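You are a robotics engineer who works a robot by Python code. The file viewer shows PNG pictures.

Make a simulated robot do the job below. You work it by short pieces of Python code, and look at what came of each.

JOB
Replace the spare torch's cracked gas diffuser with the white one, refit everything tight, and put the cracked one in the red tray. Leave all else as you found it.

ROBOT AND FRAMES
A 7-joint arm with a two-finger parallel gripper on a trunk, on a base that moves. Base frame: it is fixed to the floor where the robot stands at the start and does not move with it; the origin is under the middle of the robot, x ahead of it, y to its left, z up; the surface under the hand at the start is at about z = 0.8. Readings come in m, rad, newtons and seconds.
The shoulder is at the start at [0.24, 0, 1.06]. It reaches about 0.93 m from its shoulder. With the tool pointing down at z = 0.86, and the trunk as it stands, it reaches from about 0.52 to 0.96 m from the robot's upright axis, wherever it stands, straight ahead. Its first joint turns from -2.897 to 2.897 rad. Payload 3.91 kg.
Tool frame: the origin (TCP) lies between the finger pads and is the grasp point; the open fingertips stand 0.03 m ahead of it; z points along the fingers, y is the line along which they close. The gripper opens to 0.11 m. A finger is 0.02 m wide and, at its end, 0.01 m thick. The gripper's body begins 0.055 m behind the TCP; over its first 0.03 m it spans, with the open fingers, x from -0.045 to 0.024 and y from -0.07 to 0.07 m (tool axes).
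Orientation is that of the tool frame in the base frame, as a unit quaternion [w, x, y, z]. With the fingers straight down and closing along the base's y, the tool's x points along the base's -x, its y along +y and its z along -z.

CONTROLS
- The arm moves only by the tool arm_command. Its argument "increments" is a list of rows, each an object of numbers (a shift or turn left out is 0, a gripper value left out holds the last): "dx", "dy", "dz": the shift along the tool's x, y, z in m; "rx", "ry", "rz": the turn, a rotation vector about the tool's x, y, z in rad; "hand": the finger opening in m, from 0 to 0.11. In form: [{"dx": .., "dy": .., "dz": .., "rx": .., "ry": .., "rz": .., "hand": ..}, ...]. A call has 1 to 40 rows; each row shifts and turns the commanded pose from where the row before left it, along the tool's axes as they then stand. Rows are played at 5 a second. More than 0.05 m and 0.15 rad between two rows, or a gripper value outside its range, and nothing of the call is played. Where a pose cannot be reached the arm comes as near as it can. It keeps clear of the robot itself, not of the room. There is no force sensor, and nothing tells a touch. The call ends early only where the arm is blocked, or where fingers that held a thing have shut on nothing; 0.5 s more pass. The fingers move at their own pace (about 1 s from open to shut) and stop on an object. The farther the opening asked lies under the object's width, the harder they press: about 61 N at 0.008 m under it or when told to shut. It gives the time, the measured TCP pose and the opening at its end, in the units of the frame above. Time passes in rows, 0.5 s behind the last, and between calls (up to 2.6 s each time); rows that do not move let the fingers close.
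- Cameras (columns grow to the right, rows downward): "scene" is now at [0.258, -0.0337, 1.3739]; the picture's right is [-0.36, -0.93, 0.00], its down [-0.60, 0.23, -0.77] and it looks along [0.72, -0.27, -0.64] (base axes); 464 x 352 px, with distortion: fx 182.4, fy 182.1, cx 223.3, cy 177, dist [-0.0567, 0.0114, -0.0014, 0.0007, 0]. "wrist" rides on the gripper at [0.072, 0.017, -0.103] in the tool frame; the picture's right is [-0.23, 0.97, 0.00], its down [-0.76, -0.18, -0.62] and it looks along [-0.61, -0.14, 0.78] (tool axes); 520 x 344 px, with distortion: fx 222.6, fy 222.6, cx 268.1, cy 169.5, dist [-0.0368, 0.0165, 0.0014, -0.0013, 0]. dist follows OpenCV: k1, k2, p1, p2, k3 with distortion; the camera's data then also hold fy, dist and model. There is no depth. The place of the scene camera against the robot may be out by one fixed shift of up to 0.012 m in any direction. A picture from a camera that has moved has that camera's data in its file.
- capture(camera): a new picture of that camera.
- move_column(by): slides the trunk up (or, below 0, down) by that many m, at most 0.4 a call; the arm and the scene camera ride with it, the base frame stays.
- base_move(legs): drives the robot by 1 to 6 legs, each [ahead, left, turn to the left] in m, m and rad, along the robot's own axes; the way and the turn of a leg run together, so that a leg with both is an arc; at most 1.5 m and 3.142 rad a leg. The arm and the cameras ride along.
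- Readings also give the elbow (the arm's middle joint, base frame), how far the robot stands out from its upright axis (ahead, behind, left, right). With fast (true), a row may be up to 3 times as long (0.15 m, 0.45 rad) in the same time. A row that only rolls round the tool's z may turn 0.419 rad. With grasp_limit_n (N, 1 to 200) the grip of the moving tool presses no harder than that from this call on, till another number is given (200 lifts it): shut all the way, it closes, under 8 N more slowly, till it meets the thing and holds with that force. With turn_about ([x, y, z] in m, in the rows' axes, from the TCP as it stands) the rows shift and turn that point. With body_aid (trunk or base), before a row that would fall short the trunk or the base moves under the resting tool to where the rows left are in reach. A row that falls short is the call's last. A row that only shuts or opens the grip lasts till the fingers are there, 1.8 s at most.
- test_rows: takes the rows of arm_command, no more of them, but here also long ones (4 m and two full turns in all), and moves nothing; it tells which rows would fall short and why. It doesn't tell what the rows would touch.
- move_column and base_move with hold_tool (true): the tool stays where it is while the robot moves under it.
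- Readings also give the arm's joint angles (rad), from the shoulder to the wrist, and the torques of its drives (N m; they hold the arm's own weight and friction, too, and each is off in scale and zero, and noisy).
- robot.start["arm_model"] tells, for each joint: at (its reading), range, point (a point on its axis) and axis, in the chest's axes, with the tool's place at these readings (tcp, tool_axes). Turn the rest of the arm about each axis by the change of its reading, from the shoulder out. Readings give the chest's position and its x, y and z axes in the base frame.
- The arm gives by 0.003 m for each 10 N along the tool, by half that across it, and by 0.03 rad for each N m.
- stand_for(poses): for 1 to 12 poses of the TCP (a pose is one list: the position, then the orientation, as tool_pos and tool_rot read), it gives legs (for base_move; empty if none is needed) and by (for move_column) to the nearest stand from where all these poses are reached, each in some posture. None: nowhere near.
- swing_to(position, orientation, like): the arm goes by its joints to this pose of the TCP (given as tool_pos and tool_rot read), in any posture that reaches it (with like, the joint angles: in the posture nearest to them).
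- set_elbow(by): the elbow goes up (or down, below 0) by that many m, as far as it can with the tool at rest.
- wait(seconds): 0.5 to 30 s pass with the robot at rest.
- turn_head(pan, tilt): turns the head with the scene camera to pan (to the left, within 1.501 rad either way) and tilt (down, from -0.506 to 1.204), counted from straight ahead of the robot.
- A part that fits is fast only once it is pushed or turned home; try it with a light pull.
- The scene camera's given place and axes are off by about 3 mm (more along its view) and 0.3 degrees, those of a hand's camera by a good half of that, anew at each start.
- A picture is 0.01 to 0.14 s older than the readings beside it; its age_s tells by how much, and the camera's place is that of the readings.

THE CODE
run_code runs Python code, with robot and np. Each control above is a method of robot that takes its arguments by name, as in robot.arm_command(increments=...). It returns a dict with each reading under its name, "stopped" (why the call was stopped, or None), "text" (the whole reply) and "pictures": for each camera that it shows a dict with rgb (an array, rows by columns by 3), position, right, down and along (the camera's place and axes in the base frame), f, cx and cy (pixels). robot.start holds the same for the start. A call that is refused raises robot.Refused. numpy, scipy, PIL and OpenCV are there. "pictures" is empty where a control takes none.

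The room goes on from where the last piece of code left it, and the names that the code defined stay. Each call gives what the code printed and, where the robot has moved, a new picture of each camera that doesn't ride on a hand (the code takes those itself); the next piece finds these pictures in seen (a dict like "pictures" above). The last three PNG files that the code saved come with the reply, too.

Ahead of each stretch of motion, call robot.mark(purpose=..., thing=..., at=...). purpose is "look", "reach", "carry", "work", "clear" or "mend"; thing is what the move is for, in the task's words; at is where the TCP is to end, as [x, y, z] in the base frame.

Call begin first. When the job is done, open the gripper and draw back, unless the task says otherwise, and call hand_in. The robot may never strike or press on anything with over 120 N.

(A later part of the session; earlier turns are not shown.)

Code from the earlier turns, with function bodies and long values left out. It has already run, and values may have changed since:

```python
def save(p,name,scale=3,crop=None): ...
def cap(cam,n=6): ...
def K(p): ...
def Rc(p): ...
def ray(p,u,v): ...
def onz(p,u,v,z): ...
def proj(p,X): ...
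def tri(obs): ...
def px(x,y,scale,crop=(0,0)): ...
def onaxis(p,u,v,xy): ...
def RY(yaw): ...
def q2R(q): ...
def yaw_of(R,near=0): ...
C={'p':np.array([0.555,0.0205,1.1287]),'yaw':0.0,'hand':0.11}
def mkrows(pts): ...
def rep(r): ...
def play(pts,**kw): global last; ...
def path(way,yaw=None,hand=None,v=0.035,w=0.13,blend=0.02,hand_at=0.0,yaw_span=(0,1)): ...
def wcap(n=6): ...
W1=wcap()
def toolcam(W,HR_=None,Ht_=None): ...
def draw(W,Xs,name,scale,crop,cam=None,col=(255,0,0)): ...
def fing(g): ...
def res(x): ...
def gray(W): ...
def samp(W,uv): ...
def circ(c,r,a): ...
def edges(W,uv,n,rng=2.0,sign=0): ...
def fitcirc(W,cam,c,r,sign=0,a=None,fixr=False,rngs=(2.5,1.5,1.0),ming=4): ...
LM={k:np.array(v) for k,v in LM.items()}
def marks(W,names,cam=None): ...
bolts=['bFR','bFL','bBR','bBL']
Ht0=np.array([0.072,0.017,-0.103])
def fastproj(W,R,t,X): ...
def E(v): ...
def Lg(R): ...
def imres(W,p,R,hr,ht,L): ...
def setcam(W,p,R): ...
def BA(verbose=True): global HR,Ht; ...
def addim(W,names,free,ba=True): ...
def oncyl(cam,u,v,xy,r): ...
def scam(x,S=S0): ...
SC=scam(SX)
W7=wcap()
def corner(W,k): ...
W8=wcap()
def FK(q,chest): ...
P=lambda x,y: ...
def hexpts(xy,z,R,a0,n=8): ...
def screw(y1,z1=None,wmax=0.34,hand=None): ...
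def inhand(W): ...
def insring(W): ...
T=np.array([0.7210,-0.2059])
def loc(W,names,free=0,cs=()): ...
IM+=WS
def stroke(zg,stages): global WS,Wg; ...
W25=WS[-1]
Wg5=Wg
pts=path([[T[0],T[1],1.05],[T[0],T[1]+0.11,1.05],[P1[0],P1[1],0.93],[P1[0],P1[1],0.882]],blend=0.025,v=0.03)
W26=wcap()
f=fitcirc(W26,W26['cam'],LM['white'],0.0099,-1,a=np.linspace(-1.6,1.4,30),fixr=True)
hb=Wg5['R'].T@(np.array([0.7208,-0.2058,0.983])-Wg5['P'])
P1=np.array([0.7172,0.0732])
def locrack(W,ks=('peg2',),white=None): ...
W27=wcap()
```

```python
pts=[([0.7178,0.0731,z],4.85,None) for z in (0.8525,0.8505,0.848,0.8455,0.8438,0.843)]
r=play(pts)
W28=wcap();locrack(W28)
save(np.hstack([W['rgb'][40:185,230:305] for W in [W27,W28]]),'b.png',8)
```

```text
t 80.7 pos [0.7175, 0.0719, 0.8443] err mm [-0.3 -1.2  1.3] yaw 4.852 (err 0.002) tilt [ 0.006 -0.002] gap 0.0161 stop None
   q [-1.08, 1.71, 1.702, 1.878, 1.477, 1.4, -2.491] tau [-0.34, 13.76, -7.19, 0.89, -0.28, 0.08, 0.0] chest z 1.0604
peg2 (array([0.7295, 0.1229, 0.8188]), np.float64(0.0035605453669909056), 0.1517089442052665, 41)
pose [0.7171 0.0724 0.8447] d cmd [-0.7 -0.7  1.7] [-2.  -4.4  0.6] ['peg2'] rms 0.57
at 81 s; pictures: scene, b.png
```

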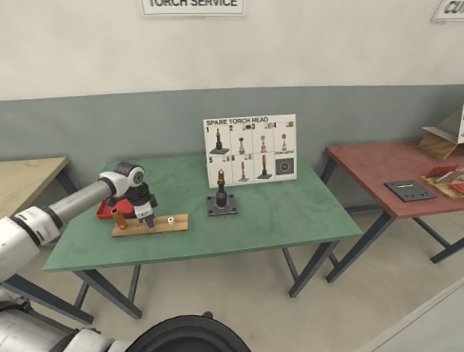

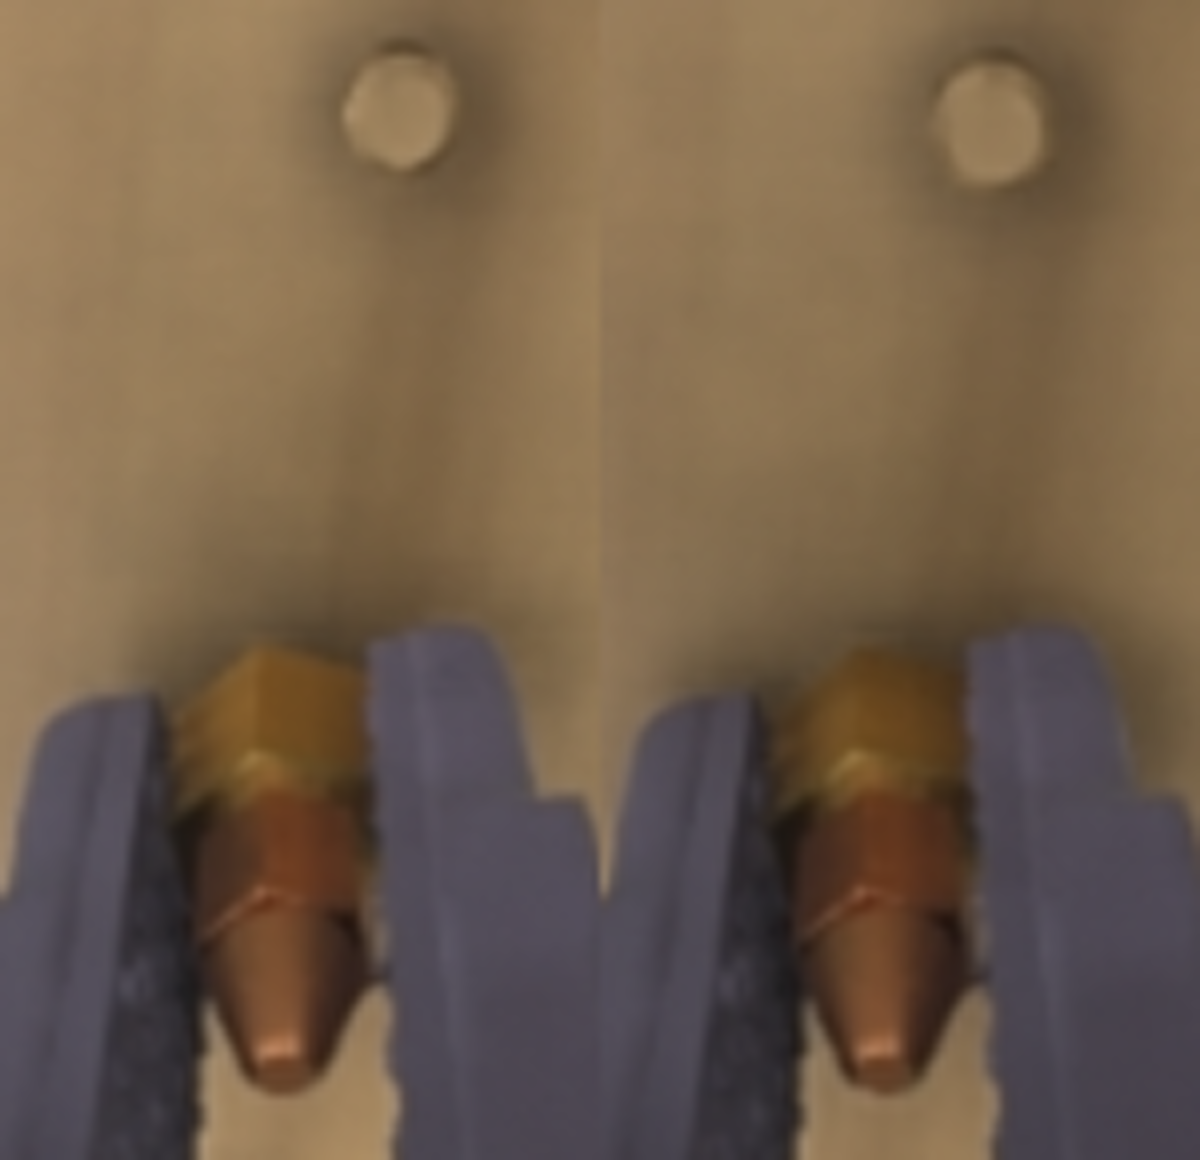

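```python
robot.mark(purpose='clear',thing='tip holder with contact tip',at=[0.7178,0.0731,0.8435])
r=play([([0.7178,0.0731,0.8435],4.85,None),([0.7178,0.0731,0.8435],4.85,0.034)])
W29=wcap()
pts=path([[0.7178,0.0731,0.935],[T[0],T[1]+0.11,1.05],[T[0],T[1],1.05],[T[0],T[1],1.025]],blend=0.025,v=0.035)
robot.mark(purpose='reach',thing='cracked gas diffuser',at=[T[0],T[1],0.994])
r=play(pts)
W30=wcap();loc(W30,bolts,0)
save(np.hstack([W['rgb'][70:185,225:310] for W in [W29,W30]]),'b.png',10)
```

```text
t 81.6 pos [0.7168, 0.0735, 0.8438] err mm [-1.   0.4  0.3] yaw 4.852 (err 0.002) tilt [0. 0.] gap 0.034 stop None
   q [-1.079, 1.71, 1.703, 1.876, 1.475, 1.401, -2.492] tau [-0.06, 14.11, -8.68, 0.01, -0.07, 0.03, 0.05] chest z 1.0603
t 85.3 pos [0.7238, -0.2042, 1.0247] err mm [ 2.8  1.7 -0.3] yaw 4.852 (err 0.002) tilt [0. 0.] gap 0.034 stop None
   q [-0.456, 1.991, 1.536, 1.606, 1.148, 1.588, -2.873] tau [-0.16, 14.62, -8.35, -2.3, -0.1, -0.03, 0.04] chest z 1.06
pose [ 0.723  -0.2041  1.0238] d cmd [ 2.   1.8 -1.2] [-0.3  1.6  3.1] ['bFR', 'bFL', 'bBR', 'bBL'] rms 0.74
at 85 s; pictures: scene, b.png
```

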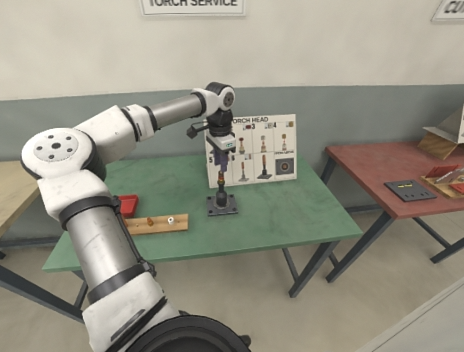

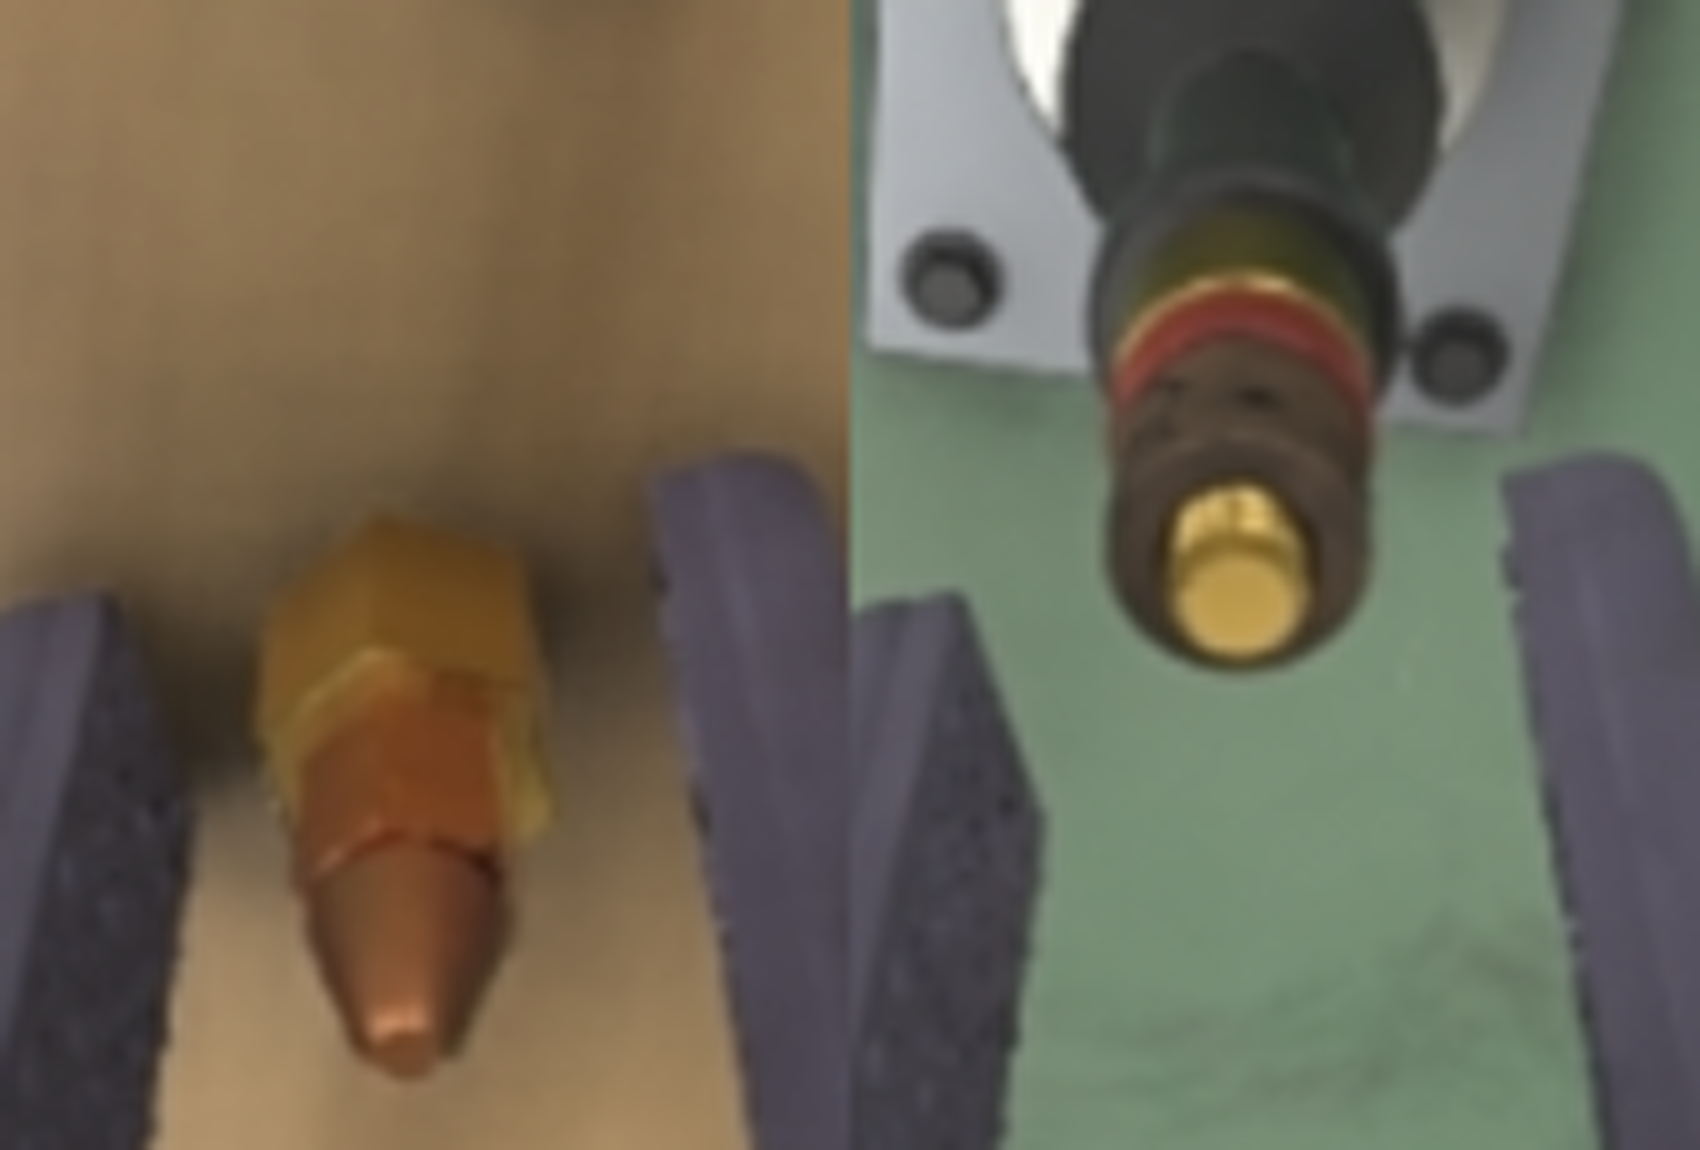

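```python
az=4.85+np.pi-0.246
for z in (0.984,0.985,0.986): print('stud',fitcirc(W30,W30['cam'],[T[0],T[1],z],0.0045,-1))
print('diff top',fitcirc(W30,W30['cam'],[T[0],T[1],0.978],0.01,1,a=np.linspace(az+1.6,az+4.7,30)))
robot.mark(purpose='reach',thing='cracked gas diffuser',at=[T[0],T[1],0.994])
r=play(path([[T[0],T[1],0.994]],v=0.012))
W31=wcap();d=loc(W31,bolts,0)
if np.abs(d).max()<0.0015:
    r=play([(C['p'],4.85,0.0)],grasp_limit_n=15)
    W32=wcap();loc(W32,bolts,0)
    save(np.hstack([W['rgb'][70:185,225:310] for W in [W31,W32]]),'b.png',10)
```

```text
stud (array([ 0.7212, -0.2059,  0.984 ]), np.float64(0.004066032953013911), 0.20898827037270726, 45)
stud (array([ 0.7213, -0.2053,  0.985 ]), np.float64(0.0040397951257943885), 0.21115119802124663, 45)
stud (array([ 0.7214, -0.2048,  0.986 ]), np.float64(0.004007794345520928), 0.20704070518812986, 45)
diff top (array([ 0.7213, -0.2051,  0.978 ]), np.float64(0.00973940999393452), 0.07219293141306728, 30)
t 86.5 pos [0.7222, -0.2068, 0.993] err mm [ 1.2 -0.9 -1. ] yaw 4.852 (err 0.002) tilt [0. 0.] gap 0.034 stop None
   q [-0.454, 1.96, 1.576, 1.642, 1.183, 1.539, -2.892] tau [-0.56, 15.53, -8.32, -2.02, -0.12, -0.03, -0.01] chest z 1.06
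pose [ 0.7221 -0.207   0.9932] d cmd [ 1.1 -1.1 -0.8] [-0.4  0.1  2.2] ['bFR', 'bFL', 'bBR', 'bBL'] rms 0.52
t 88.2 pos [0.7218, -0.2069, 0.9931] err mm [ 0.8 -1.  -0.9] yaw 4.852 (err 0.002) tilt [0. 0.] gap 0.0191 stop None
   q [-0.454, 1.96, 1.576, 1.642, 1.182, 1.539, -2.892] tau [-0.31, 14.73, -8.09, -2.55, 0.05, 0.01, 0.01] chest z 1.06
pose [ 0.7215 -0.2069  0.9934] d cmd [ 0.5 -1.  -0.6] [-0.4  0.9  1.9] ['bFR', 'bFL', 'bBR', 'bBL'] rms 0.48
at 88 s; pictures: scene, b.png
```

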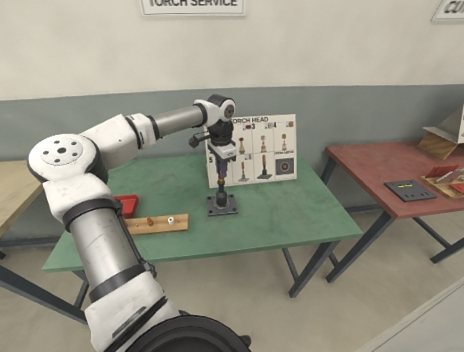

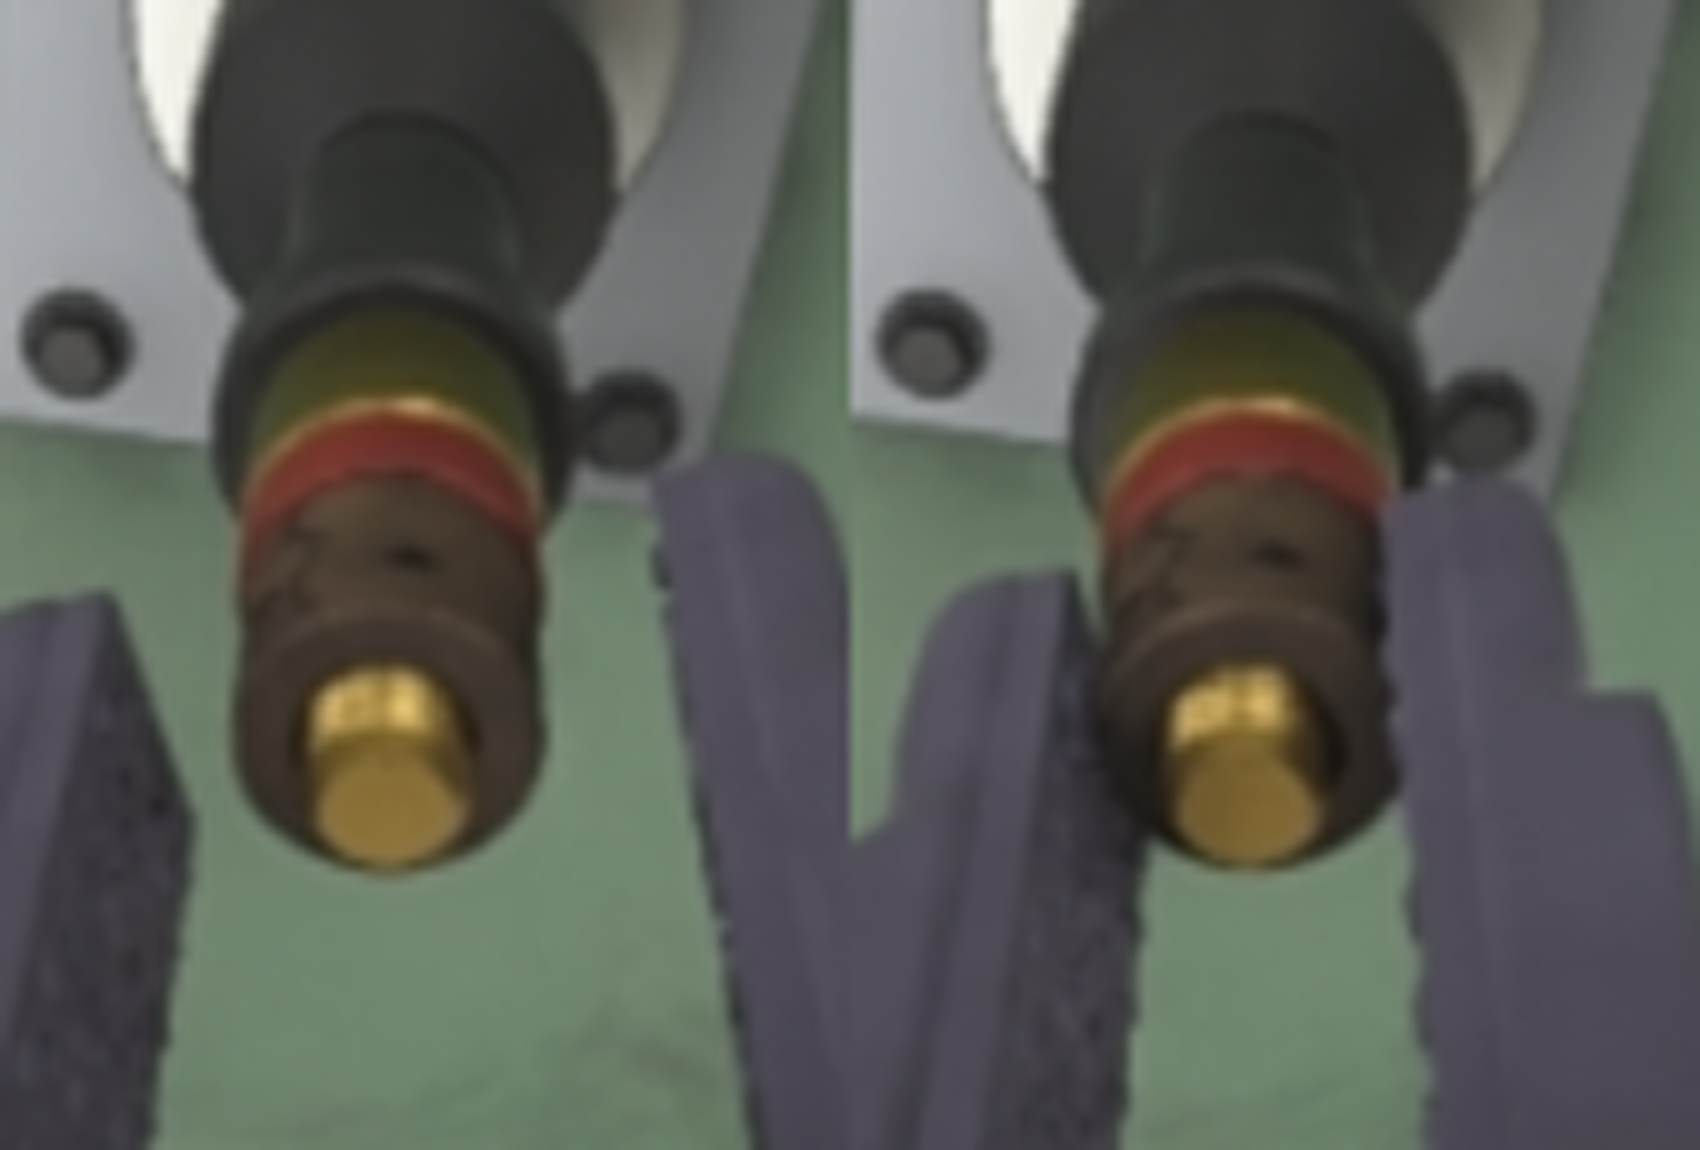

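```python
for z in (0.82,0.825,0.83):
    q=np.array([onz(SC,*px(*a,12,(90,185)),z) for a in [(70,360),(522,335),(565,115)]]);print(z,q,(q[0]+q[2])/2)
    print('   W7',onz(W7['cam'],*px(1104,415,3),z),'W8',onz(W8['cam'],*px(1176,515,3),z),'W1',onz(W1['cam'],*px(1355,358,3),z),onz(W1['cam'],*px(1458,174,3),z))
robot.mark(purpose='carry',thing='cracked gas diffuser',at=[T[0],T[1],1.035])
r=play([([0.7211,-0.2064,z],4.85,None) for z in (0.9955,0.999,1.005,1.013,1.022,1.030,1.035)])
W33=wcap();loc(W33,bolts,0);save(W33,'b.png',10,(225,70,310,185))
```

```text
0.82 [[0.8302 0.2725 0.82  ]
 [0.7901 0.1319 0.82  ]
 [0.8909 0.1167 0.82  ]] [0.8605 0.1946 0.82  ]
   W7 [0.8254 0.2738 0.82  ] W8 [0.8284 0.2761 0.82  ] W1 [0.8898 0.123  0.82  ] [0.786 0.147 0.82 ]
0.825 [[0.825  0.2697 0.825 ]
 [0.7852 0.1304 0.825 ]
 [0.8851 0.1153 0.825 ]] [0.855  0.1925 0.825 ]
   W7 [0.8219 0.2719 0.825 ] W8 [0.8236 0.2734 0.825 ] W1 [0.8864 0.1191 0.825 ] [0.784  0.1427 0.825 ]
0.83 [[0.8197 0.267  0.83  ]
 [0.7803 0.1289 0.83  ]
 [0.8793 0.1139 0.83  ]] [0.8495 0.1904 0.83  ]
   W7 [0.8184 0.27   0.83  ] W8 [0.8188 0.2708 0.83  ] W1 [0.883  0.1151 0.83  ] [0.782  0.1385 0.83  ]
t 90.1 pos [0.7225, -0.2054, 1.0345] err mm [ 1.4  1.  -0.5] yaw 4.852 (err 0.002) tilt [0. 0.] gap 0.0191 stop None
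   q [-0.454, 2.0, 1.518, 1.595, 1.138, 1.609, -2.871] tau [-0.18, 14.77, -8.35, -2.43, -0.14, 0.08, 0.05] chest z 1.0598
pose [ 0.7211 -0.2056  1.0348] d cmd [-0.   0.8 -0.2] [0.8 0.3 2.6] ['bFR', 'bFL', 'bBR', 'bBL'] rms 0.55
at 90 s; pictures: scene, b.png
```

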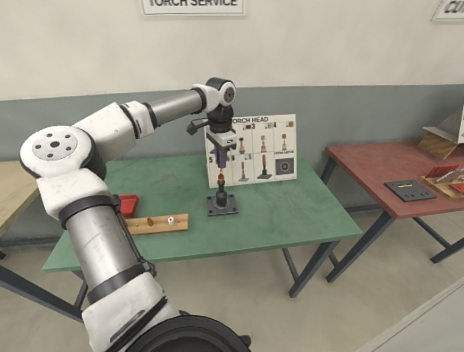

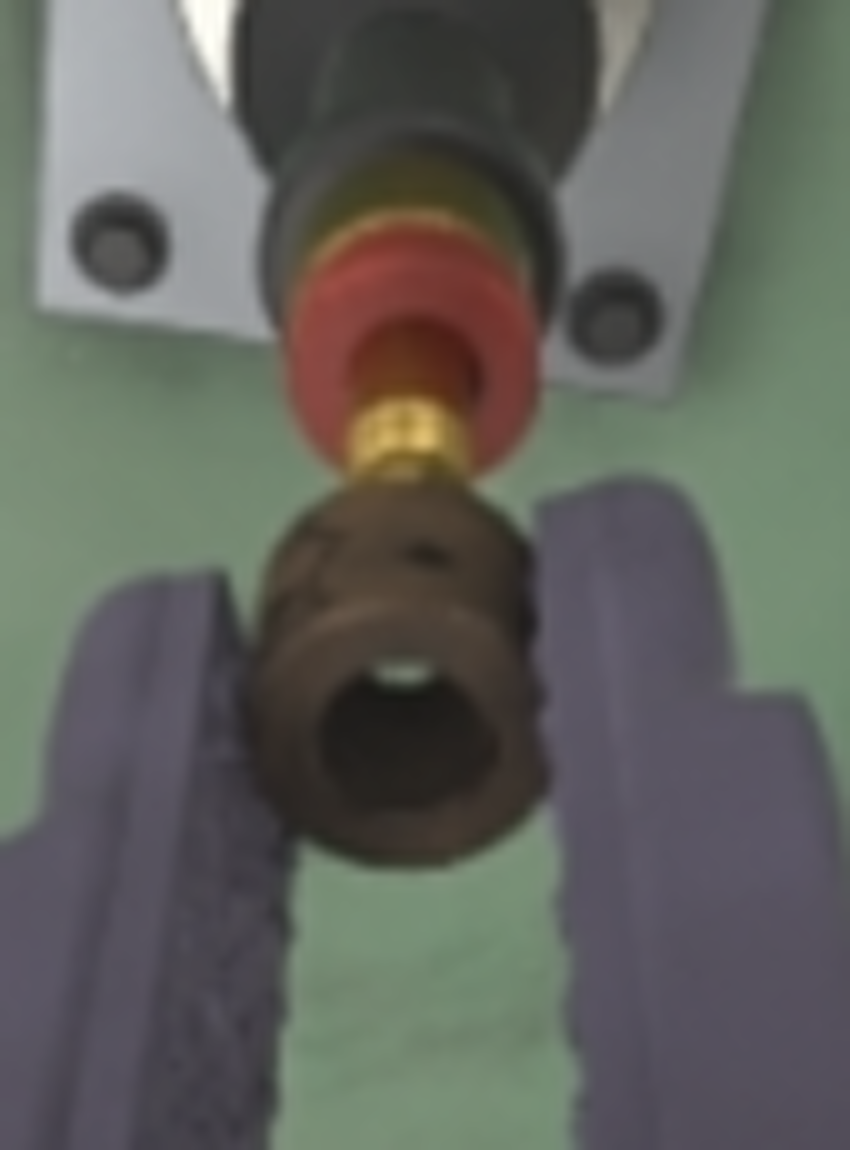

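```python
TR=np.array([0.858,0.19])
pts=path([[0.775,-0.04,1.035],[TR[0],TR[1],0.96],[TR[0],TR[1],0.848]],blend=0.045,v=0.035)
print(len(pts),robot.test_rows(increments=mkrows(pts+[([TR[0],TR[1],0.836],4.85,None)])[0])['text'])
robot.mark(purpose='carry',thing='cracked gas diffuser',at=[TR[0],TR[1],0.838])
r=play(pts)
W34=wcap();save(W34,'a.png',3)
```

```text
21 every row is in reach
t 94.6 pos [0.8578, 0.1911, 0.8493] err mm [-0.2  1.1  1.3] yaw 4.852 (err 0.002) tilt [0. 0.] gap 0.0191 stop None
   q [-0.855, 1.655, 1.723, 1.124, 1.429, 1.471, -1.965] tau [-0.05, 19.3, -7.44, -0.23, -0.02, -0.01, -0.01] chest z 1.0601
at 95 s; pictures: scene, a.png
```

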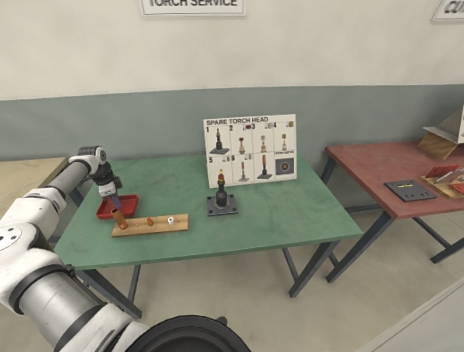

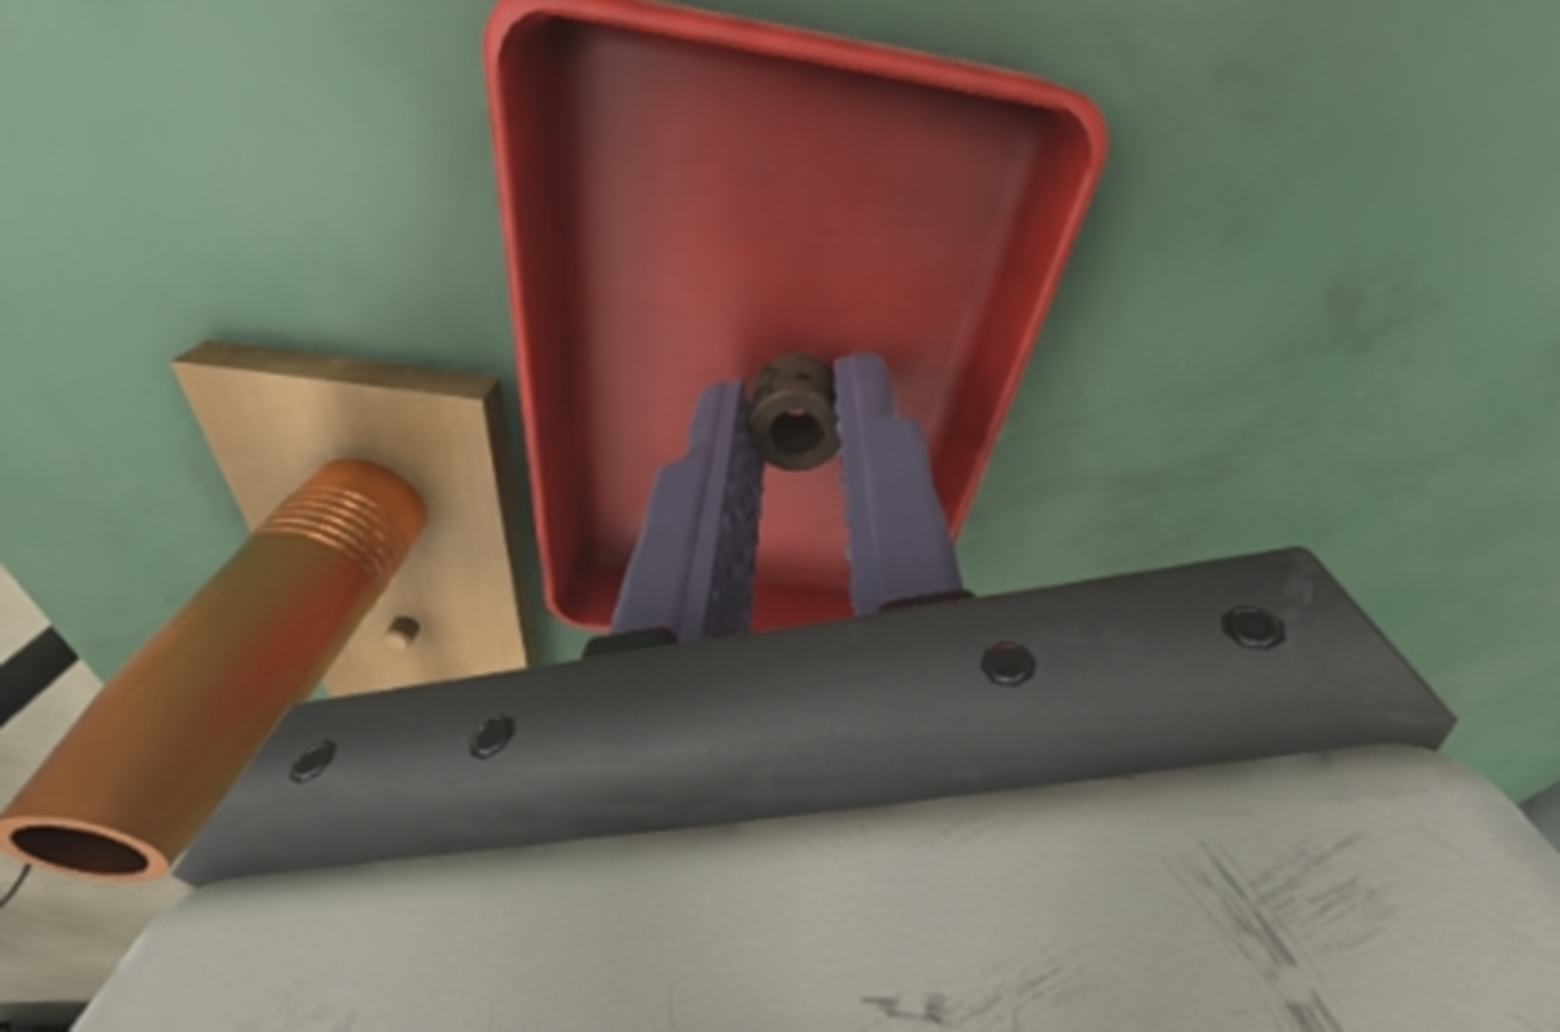

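```python
r=play([([TR[0],TR[1],z],4.85,None) for z in (0.845,0.8415,0.839,0.837)])
W35=wcap();loc(W35,[],0,['cFL']);print(W35['position']-RY(4.85)@Ht0)
save(np.hstack([W['rgb'][90:185,225:310] for W in [W34,W35]]),'b.png',8)
```

```text
t 95.7 pos [0.8582, 0.1918, 0.838] err mm [0.2 1.8 1. ] yaw 4.852 (err 0.002) tilt [0. 0.] gap 0.0191 stop None
   q [-0.855, 1.641, 1.731, 1.122, 1.436, 1.457, -1.965] tau [-0.05, 18.44, -7.29, -0.18, -0.01, -0.07, 0.0] chest z 1.0601
pose [0.8566 0.1912 0.8387] d cmd [-1.4  1.2  1.7] [-0.8  1.2  2.7] ['cFL'] rms 0.69
[0.8555 0.1914 0.8387]
at 96 s; pictures: scene, b.png
```

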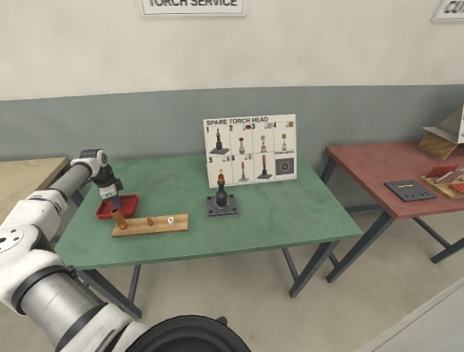

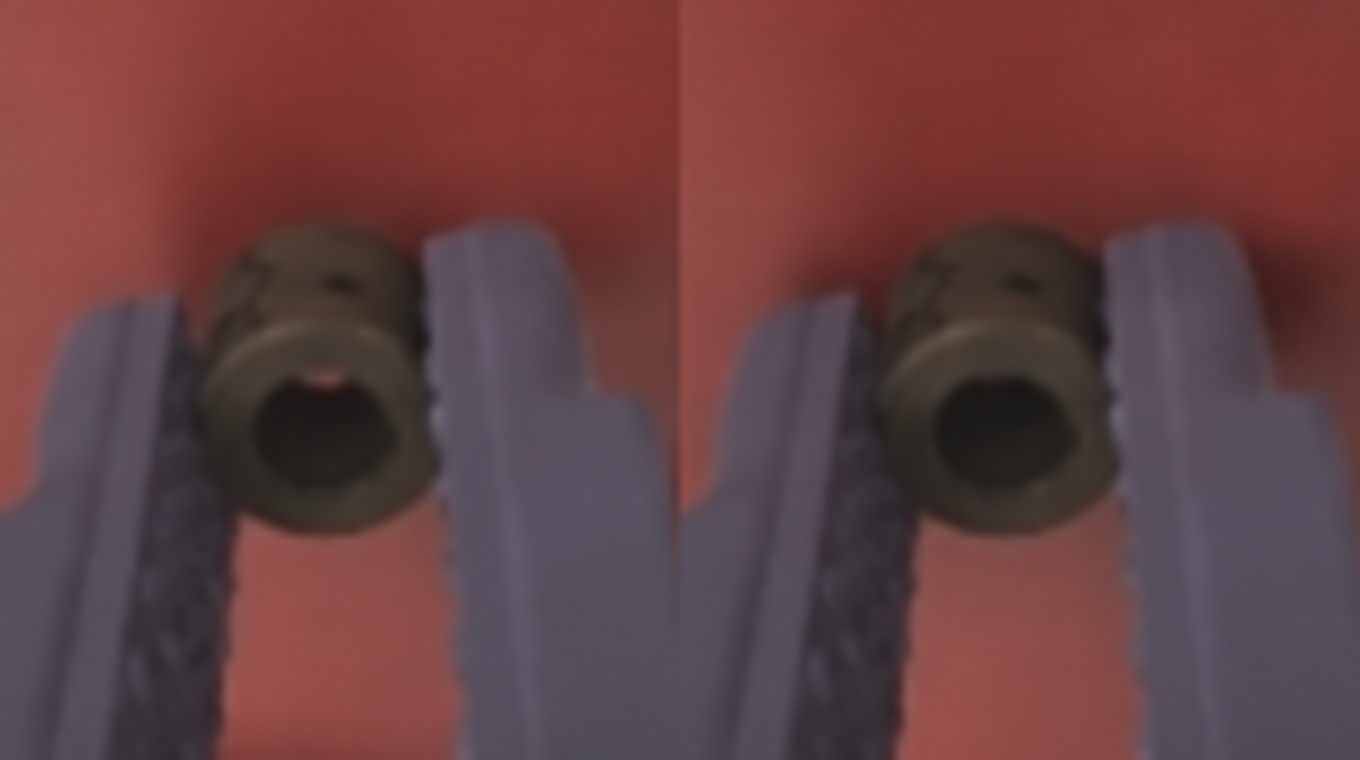

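```python
robot.mark(purpose='clear',thing='cracked gas diffuser',at=[TR[0],TR[1],0.836])
r=play([([TR[0],TR[1],0.836],4.85,None),([TR[0],TR[1],0.836],4.85,0.034)])
W36=wcap()
WD=LM['white'][:2].copy()
pts=path([[TR[0],TR[1],0.945],[0.76,0.04,0.945],[WD[0],WD[1],0.925],[WD[0],WD[1],0.87]],blend=0.03,v=0.03)
robot.mark(purpose='reach',thing='white gas diffuser',at=[WD[0],WD[1],0.8465])
r=play(pts)
W37=wcap();loc(W37,['white'],0);save(W37,'a.png',3);save(W36,'b.png',6,(205,70,330,185))
```

```text
t 96.4 pos [0.8575, 0.1909, 0.8368] err mm [-0.5  0.9  0.8] yaw 4.852 (err 0.002) tilt [0. 0.] gap 0.0343 stop None
   q [-0.855, 1.639, 1.733, 1.122, 1.438, 1.456, -1.965] tau [-0.46, 19.05, -7.34, -0.06, 0.01, -0.06, 0.04] chest z 1.0601
t 100.4 pos [0.6992, 0.0004, 0.8708] err mm [-0.7  0.8  0.8] yaw 4.852 (err 0.002) tilt [0. 0.] gap 0.0343 stop None
   q [-0.974, 1.766, 1.663, 1.96, 1.422, 1.412, -2.676] tau [-0.33, 13.15, -8.58, -0.86, -0.07, 0.02, 0.07] chest z 1.061
pose [ 0.6994 -0.0003  0.8706] d cmd [-0.5  0.1  0.6] [0.2 1.2 2.1] ['white'] rms 0.42
at 100 s; pictures: scene, a.png, b.png
```

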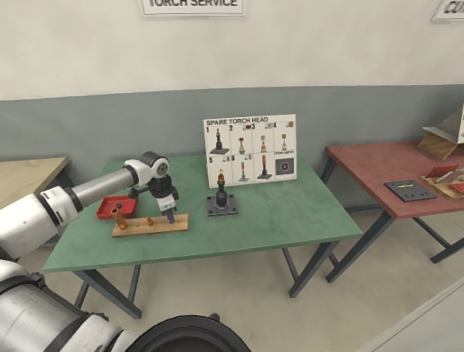

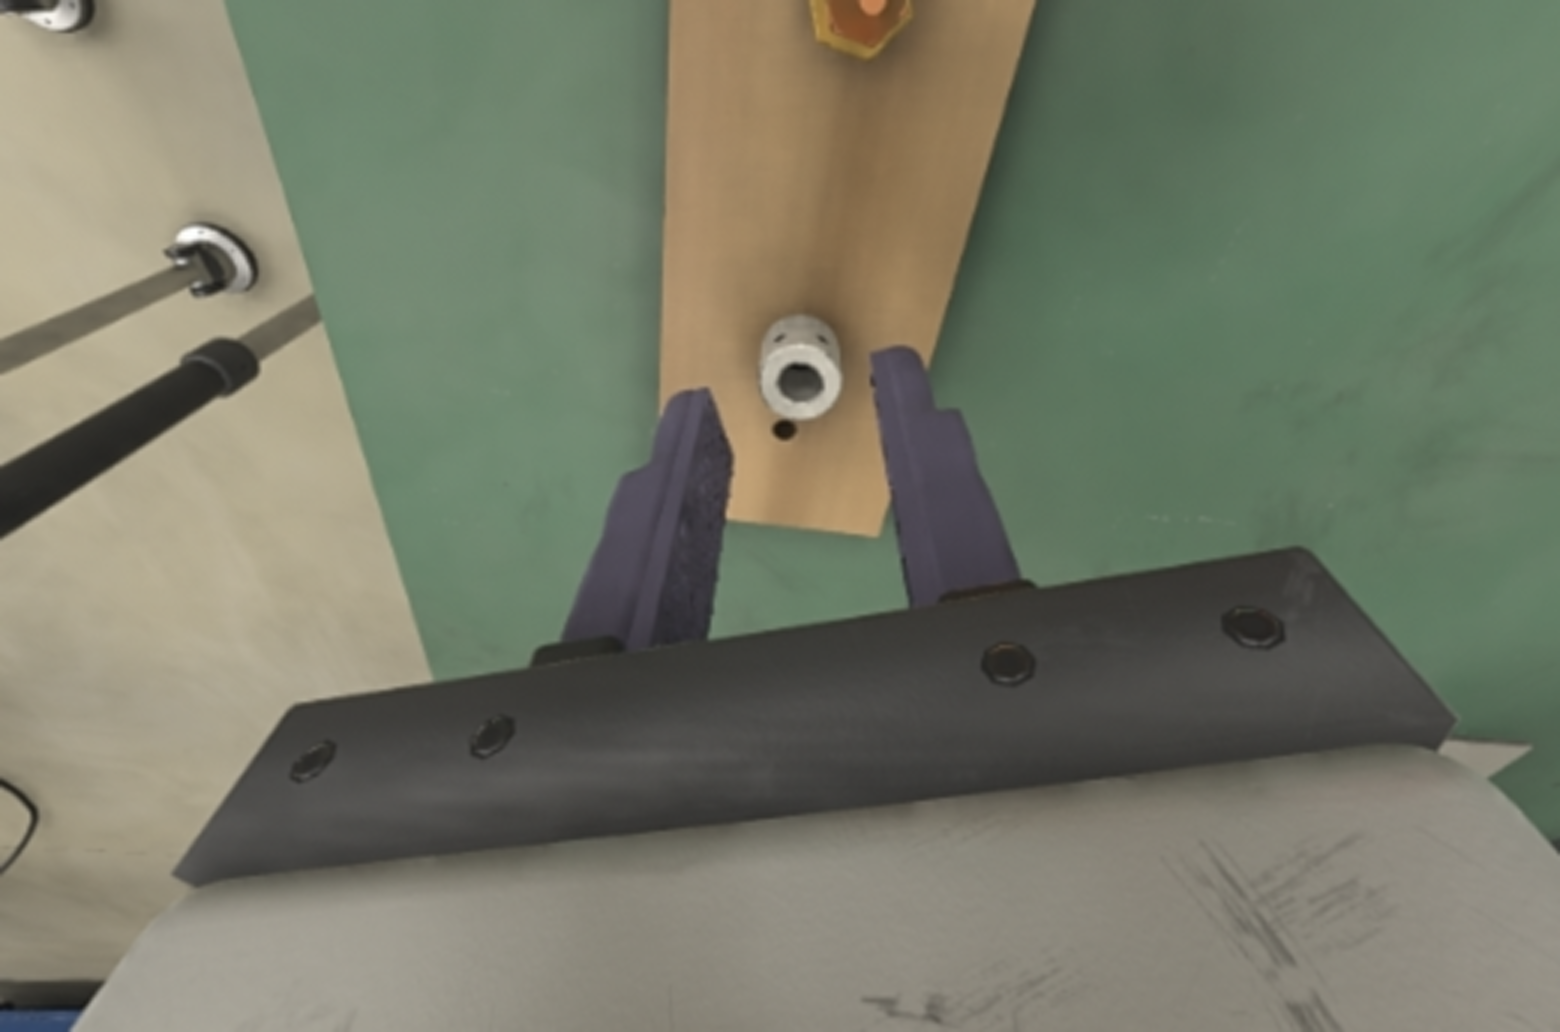

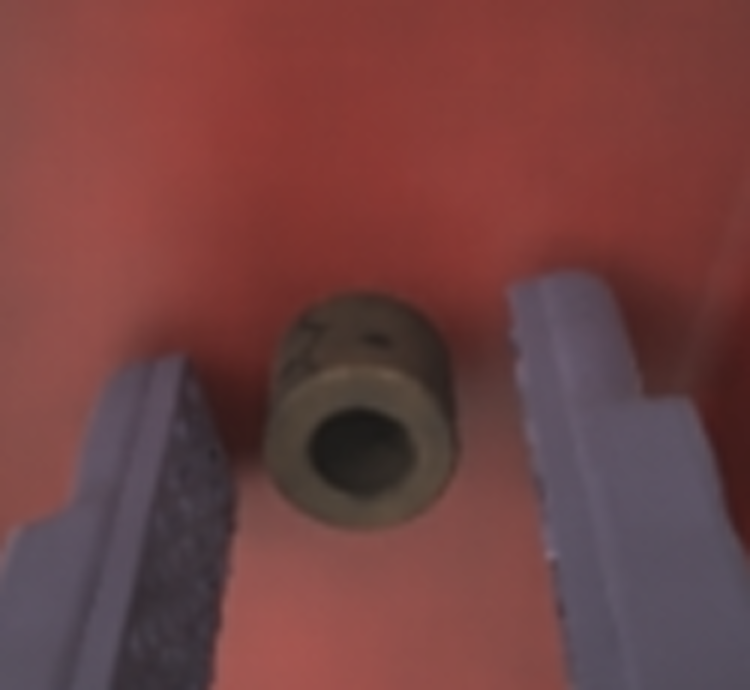

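```python
loc(W37,['white','hole'],0,['cBR'])
r=play(path([[WD[0],WD[1],0.8462]],v=0.010))
W38=wcap();d=loc(W38,['white'],0,['cBR'])
def ringtool(W,z):
    tc=toolcam(W);return fitcirc(W,tc,[0,0,z],0.0053,1)
print(ringtool(W38,W38['P'][2]-LM['white'][2]))
if np.abs(d).max()<0.0016:
    r=play([(C['p'],4.85,0.0)],grasp_limit_n=15)
    W39=wcap();loc(W39,[],0,['cBR']);print(ringtool(W39,W38['P'][2]-LM['white'][2]))
    print('cracked',ringtool(W32,0.0163))
    save(np.hstack([W['rgb'][90:205,225:310] for W in [W38,W39]]),'b.png',10)
```

```text
pose [ 0.6995 -0.0002  0.8706] d cmd [-0.4  0.1  0.6] [0.3 0.7 2.7] ['white', 'hole', 'cBR'] rms 0.53
t 101.6 pos [0.7003, -0.0003, 0.8465] err mm [0.4 0.1 0.3] yaw 4.852 (err 0.002) tilt [0. 0.] gap 0.0343 stop None
   q [-0.965, 1.74, 1.707, 1.96, 1.463, 1.382, -2.684] tau [-0.26, 13.69, -8.39, -0.06, -0.05, 0.01, 0.02] chest z 1.061
pose [ 0.6994 -0.0012  0.8475] d cmd [-0.5 -0.8  1.3] [-0.5  0.6  1.3] ['white', 'cBR'] rms 0.66
(array([0.0008, 0.0006, 0.0177]), np.float64(0.005396618141425079), 0.1487087864130519, 48)
t 103.2 pos [0.7003, -0.0004, 0.8465] err mm [ 0.4 -0.   0.3] yaw 4.852 (err 0.002) tilt [0. 0.] gap 0.0187 stop None
   q [-0.965, 1.74, 1.707, 1.96, 1.463, 1.382, -2.684] tau [-0.07, 13.87, -8.59, -0.23, -0.09, 0.03, 0.04] chest z 1.061
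pose [ 0.6996 -0.0004  0.8476] d cmd [-0.3  0.   1.4] [-0.7  0.3  1.6] [] rms 0.59
(array([0.0007, 0.0003, 0.0177]), np.float64(0.005453057757736099), 0.16207883975404905, 48)
cracked (array([0.0005, 0.0009, 0.0163]), np.float64(0.004897045702825972), 0.13457999948201838, 15)
at 103 s; pictures: scene, b.png
```

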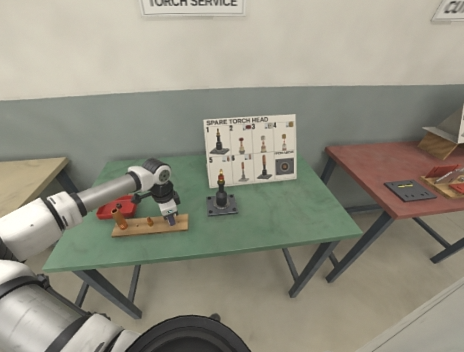

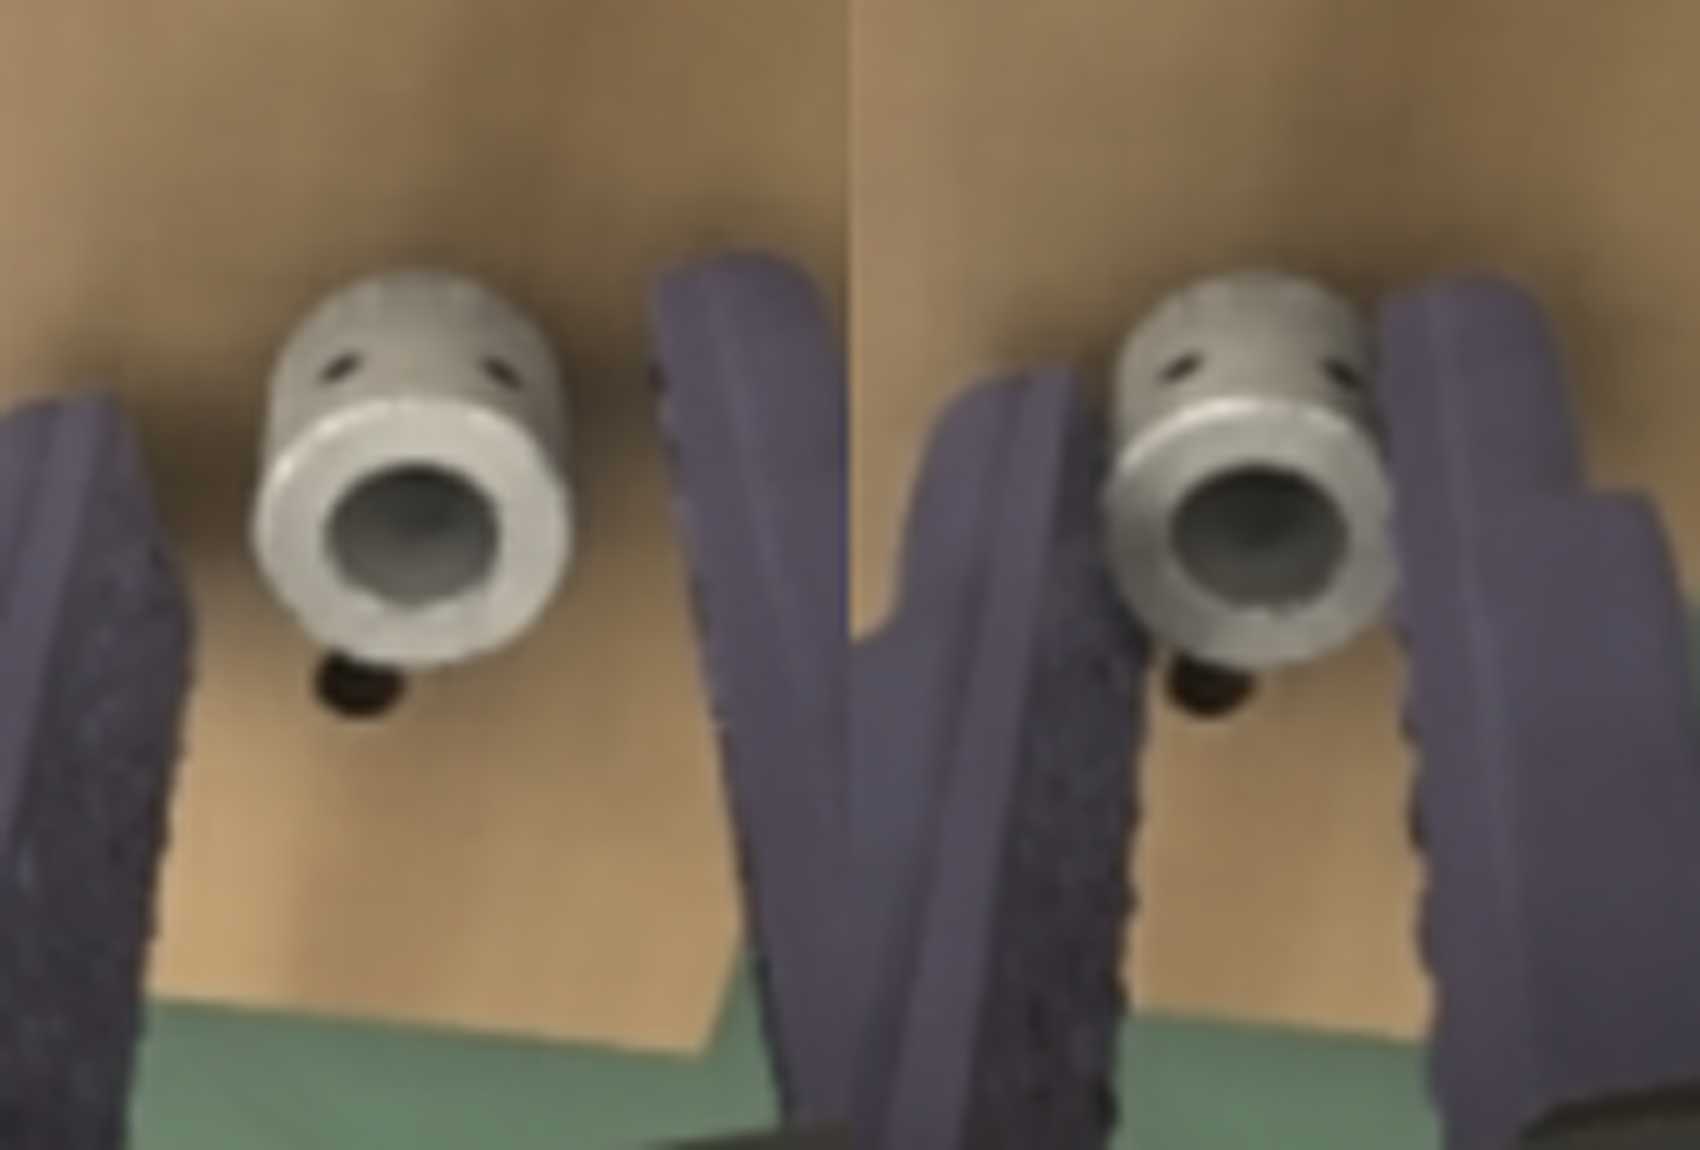

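```python
TS=np.array([0.7209,-0.2058])
wb=np.array([0.0007,0.0003,0.0357])
G=TS-(RY(4.85)@wb)[:2];print(G)
robot.mark(purpose='carry',thing='white gas diffuser',at=[G[0],G[1],0.9947])
pts=path([[WD[0],WD[1],0.92],[G[0]-0.008,G[1]+0.085,1.065],[G[0],G[1],1.065],[G[0],G[1],1.044]],blend=0.025,v=0.028)
r=play(pts)
W40=wcap();loc(W40,bolts,0);print(ringtool(W40,0.0177));print('bottom',W40['P']+W40['R']@wb)
r=play(path([[G[0],G[1],1.024]],v=0.007))
W41=wcap();loc(W41,bolts,0);print('bottom',W41['P']+W41['R']@wb)
def insul(W,a=1.7):
    az=W['C']['yaw']+np.pi-0.246
    return fitcirc(W,W['cam'],[TS[0],TS[1],0.949],0.0105,1,a=np.linspace(az-1.1,az+1.1,30),fixr=True,rngs=(1.5,1,1))
for W in (W30,W31,W32,W33,W40,W41): print(insul(W))
save(np.hstack([W['rgb'][70:165,235:300] for W in [W33,W40,W41]]),'b.png',10)
```

```text
[ 0.7207 -0.2065]
t 107.2 pos [0.721, -0.2056, 1.0443] err mm [0.3 0.9 0.3] yaw 4.852 (err 0.002) tilt [0. 0.] gap 0.0184 stop None
   q [-0.45, 2.004, 1.504, 1.58, 1.136, 1.628, -2.868] tau [-0.66, 15.15, -8.18, -2.41, -0.13, 0.0, 0.0] chest z 1.061
pose [ 0.7227 -0.2056  1.0437] d cmd [ 2.   0.9 -0.3] [0.2 1.5 2.3] ['bFR', 'bFL', 'bBR', 'bBL'] rms 0.69
(array([0.0007, 0.0003, 0.0177]), np.float64(0.005500454629908952), 0.23769929496468076, 46)
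bottom [ 0.7228 -0.2049  1.008 ]
t 108.3 pos [0.7213, -0.2059, 1.0239] err mm [ 0.6  0.6 -0.1] yaw 4.852 (err 0.002) tilt [0. 0.] gap 0.0184 stop None
   q [-0.452, 1.984, 1.525, 1.606, 1.157, 1.597, -2.88] tau [0.32, 14.27, -8.13, -2.7, -0.09, -0.02, 0.06] chest z 1.0611
pose [ 0.7217 -0.2063  1.0247] d cmd [1.  0.3 0.7] [0.1 0.1 2.2] ['bFR', 'bFL', 'bBR', 'bBL'] rms 0.51
bottom [ 0.7219 -0.2055  0.989 ]
(array([ 0.721 , -0.2065,  0.949 ]), 0.0105, 0.12285721123464295, 29)
(array([ 0.7209, -0.2066,  0.949 ]), 0.0105, 0.03457056466696665, 30)
(array([ 0.7211, -0.2066,  0.949 ]), 0.0105, 0.060501840064066434, 29)
(array([ 0.7211, -0.2067,  0.949 ]), 0.0105, 0.057706087694260375, 18)
(array([ 0.7214, -0.2066,  0.949 ]), 0.0105, 0.057649610023118705, 14)
(array([ 0.721 , -0.2066,  0.949 ]), 0.0105, 0.15898863312052086, 20)
at 108 s; pictures: scene, b.png
```

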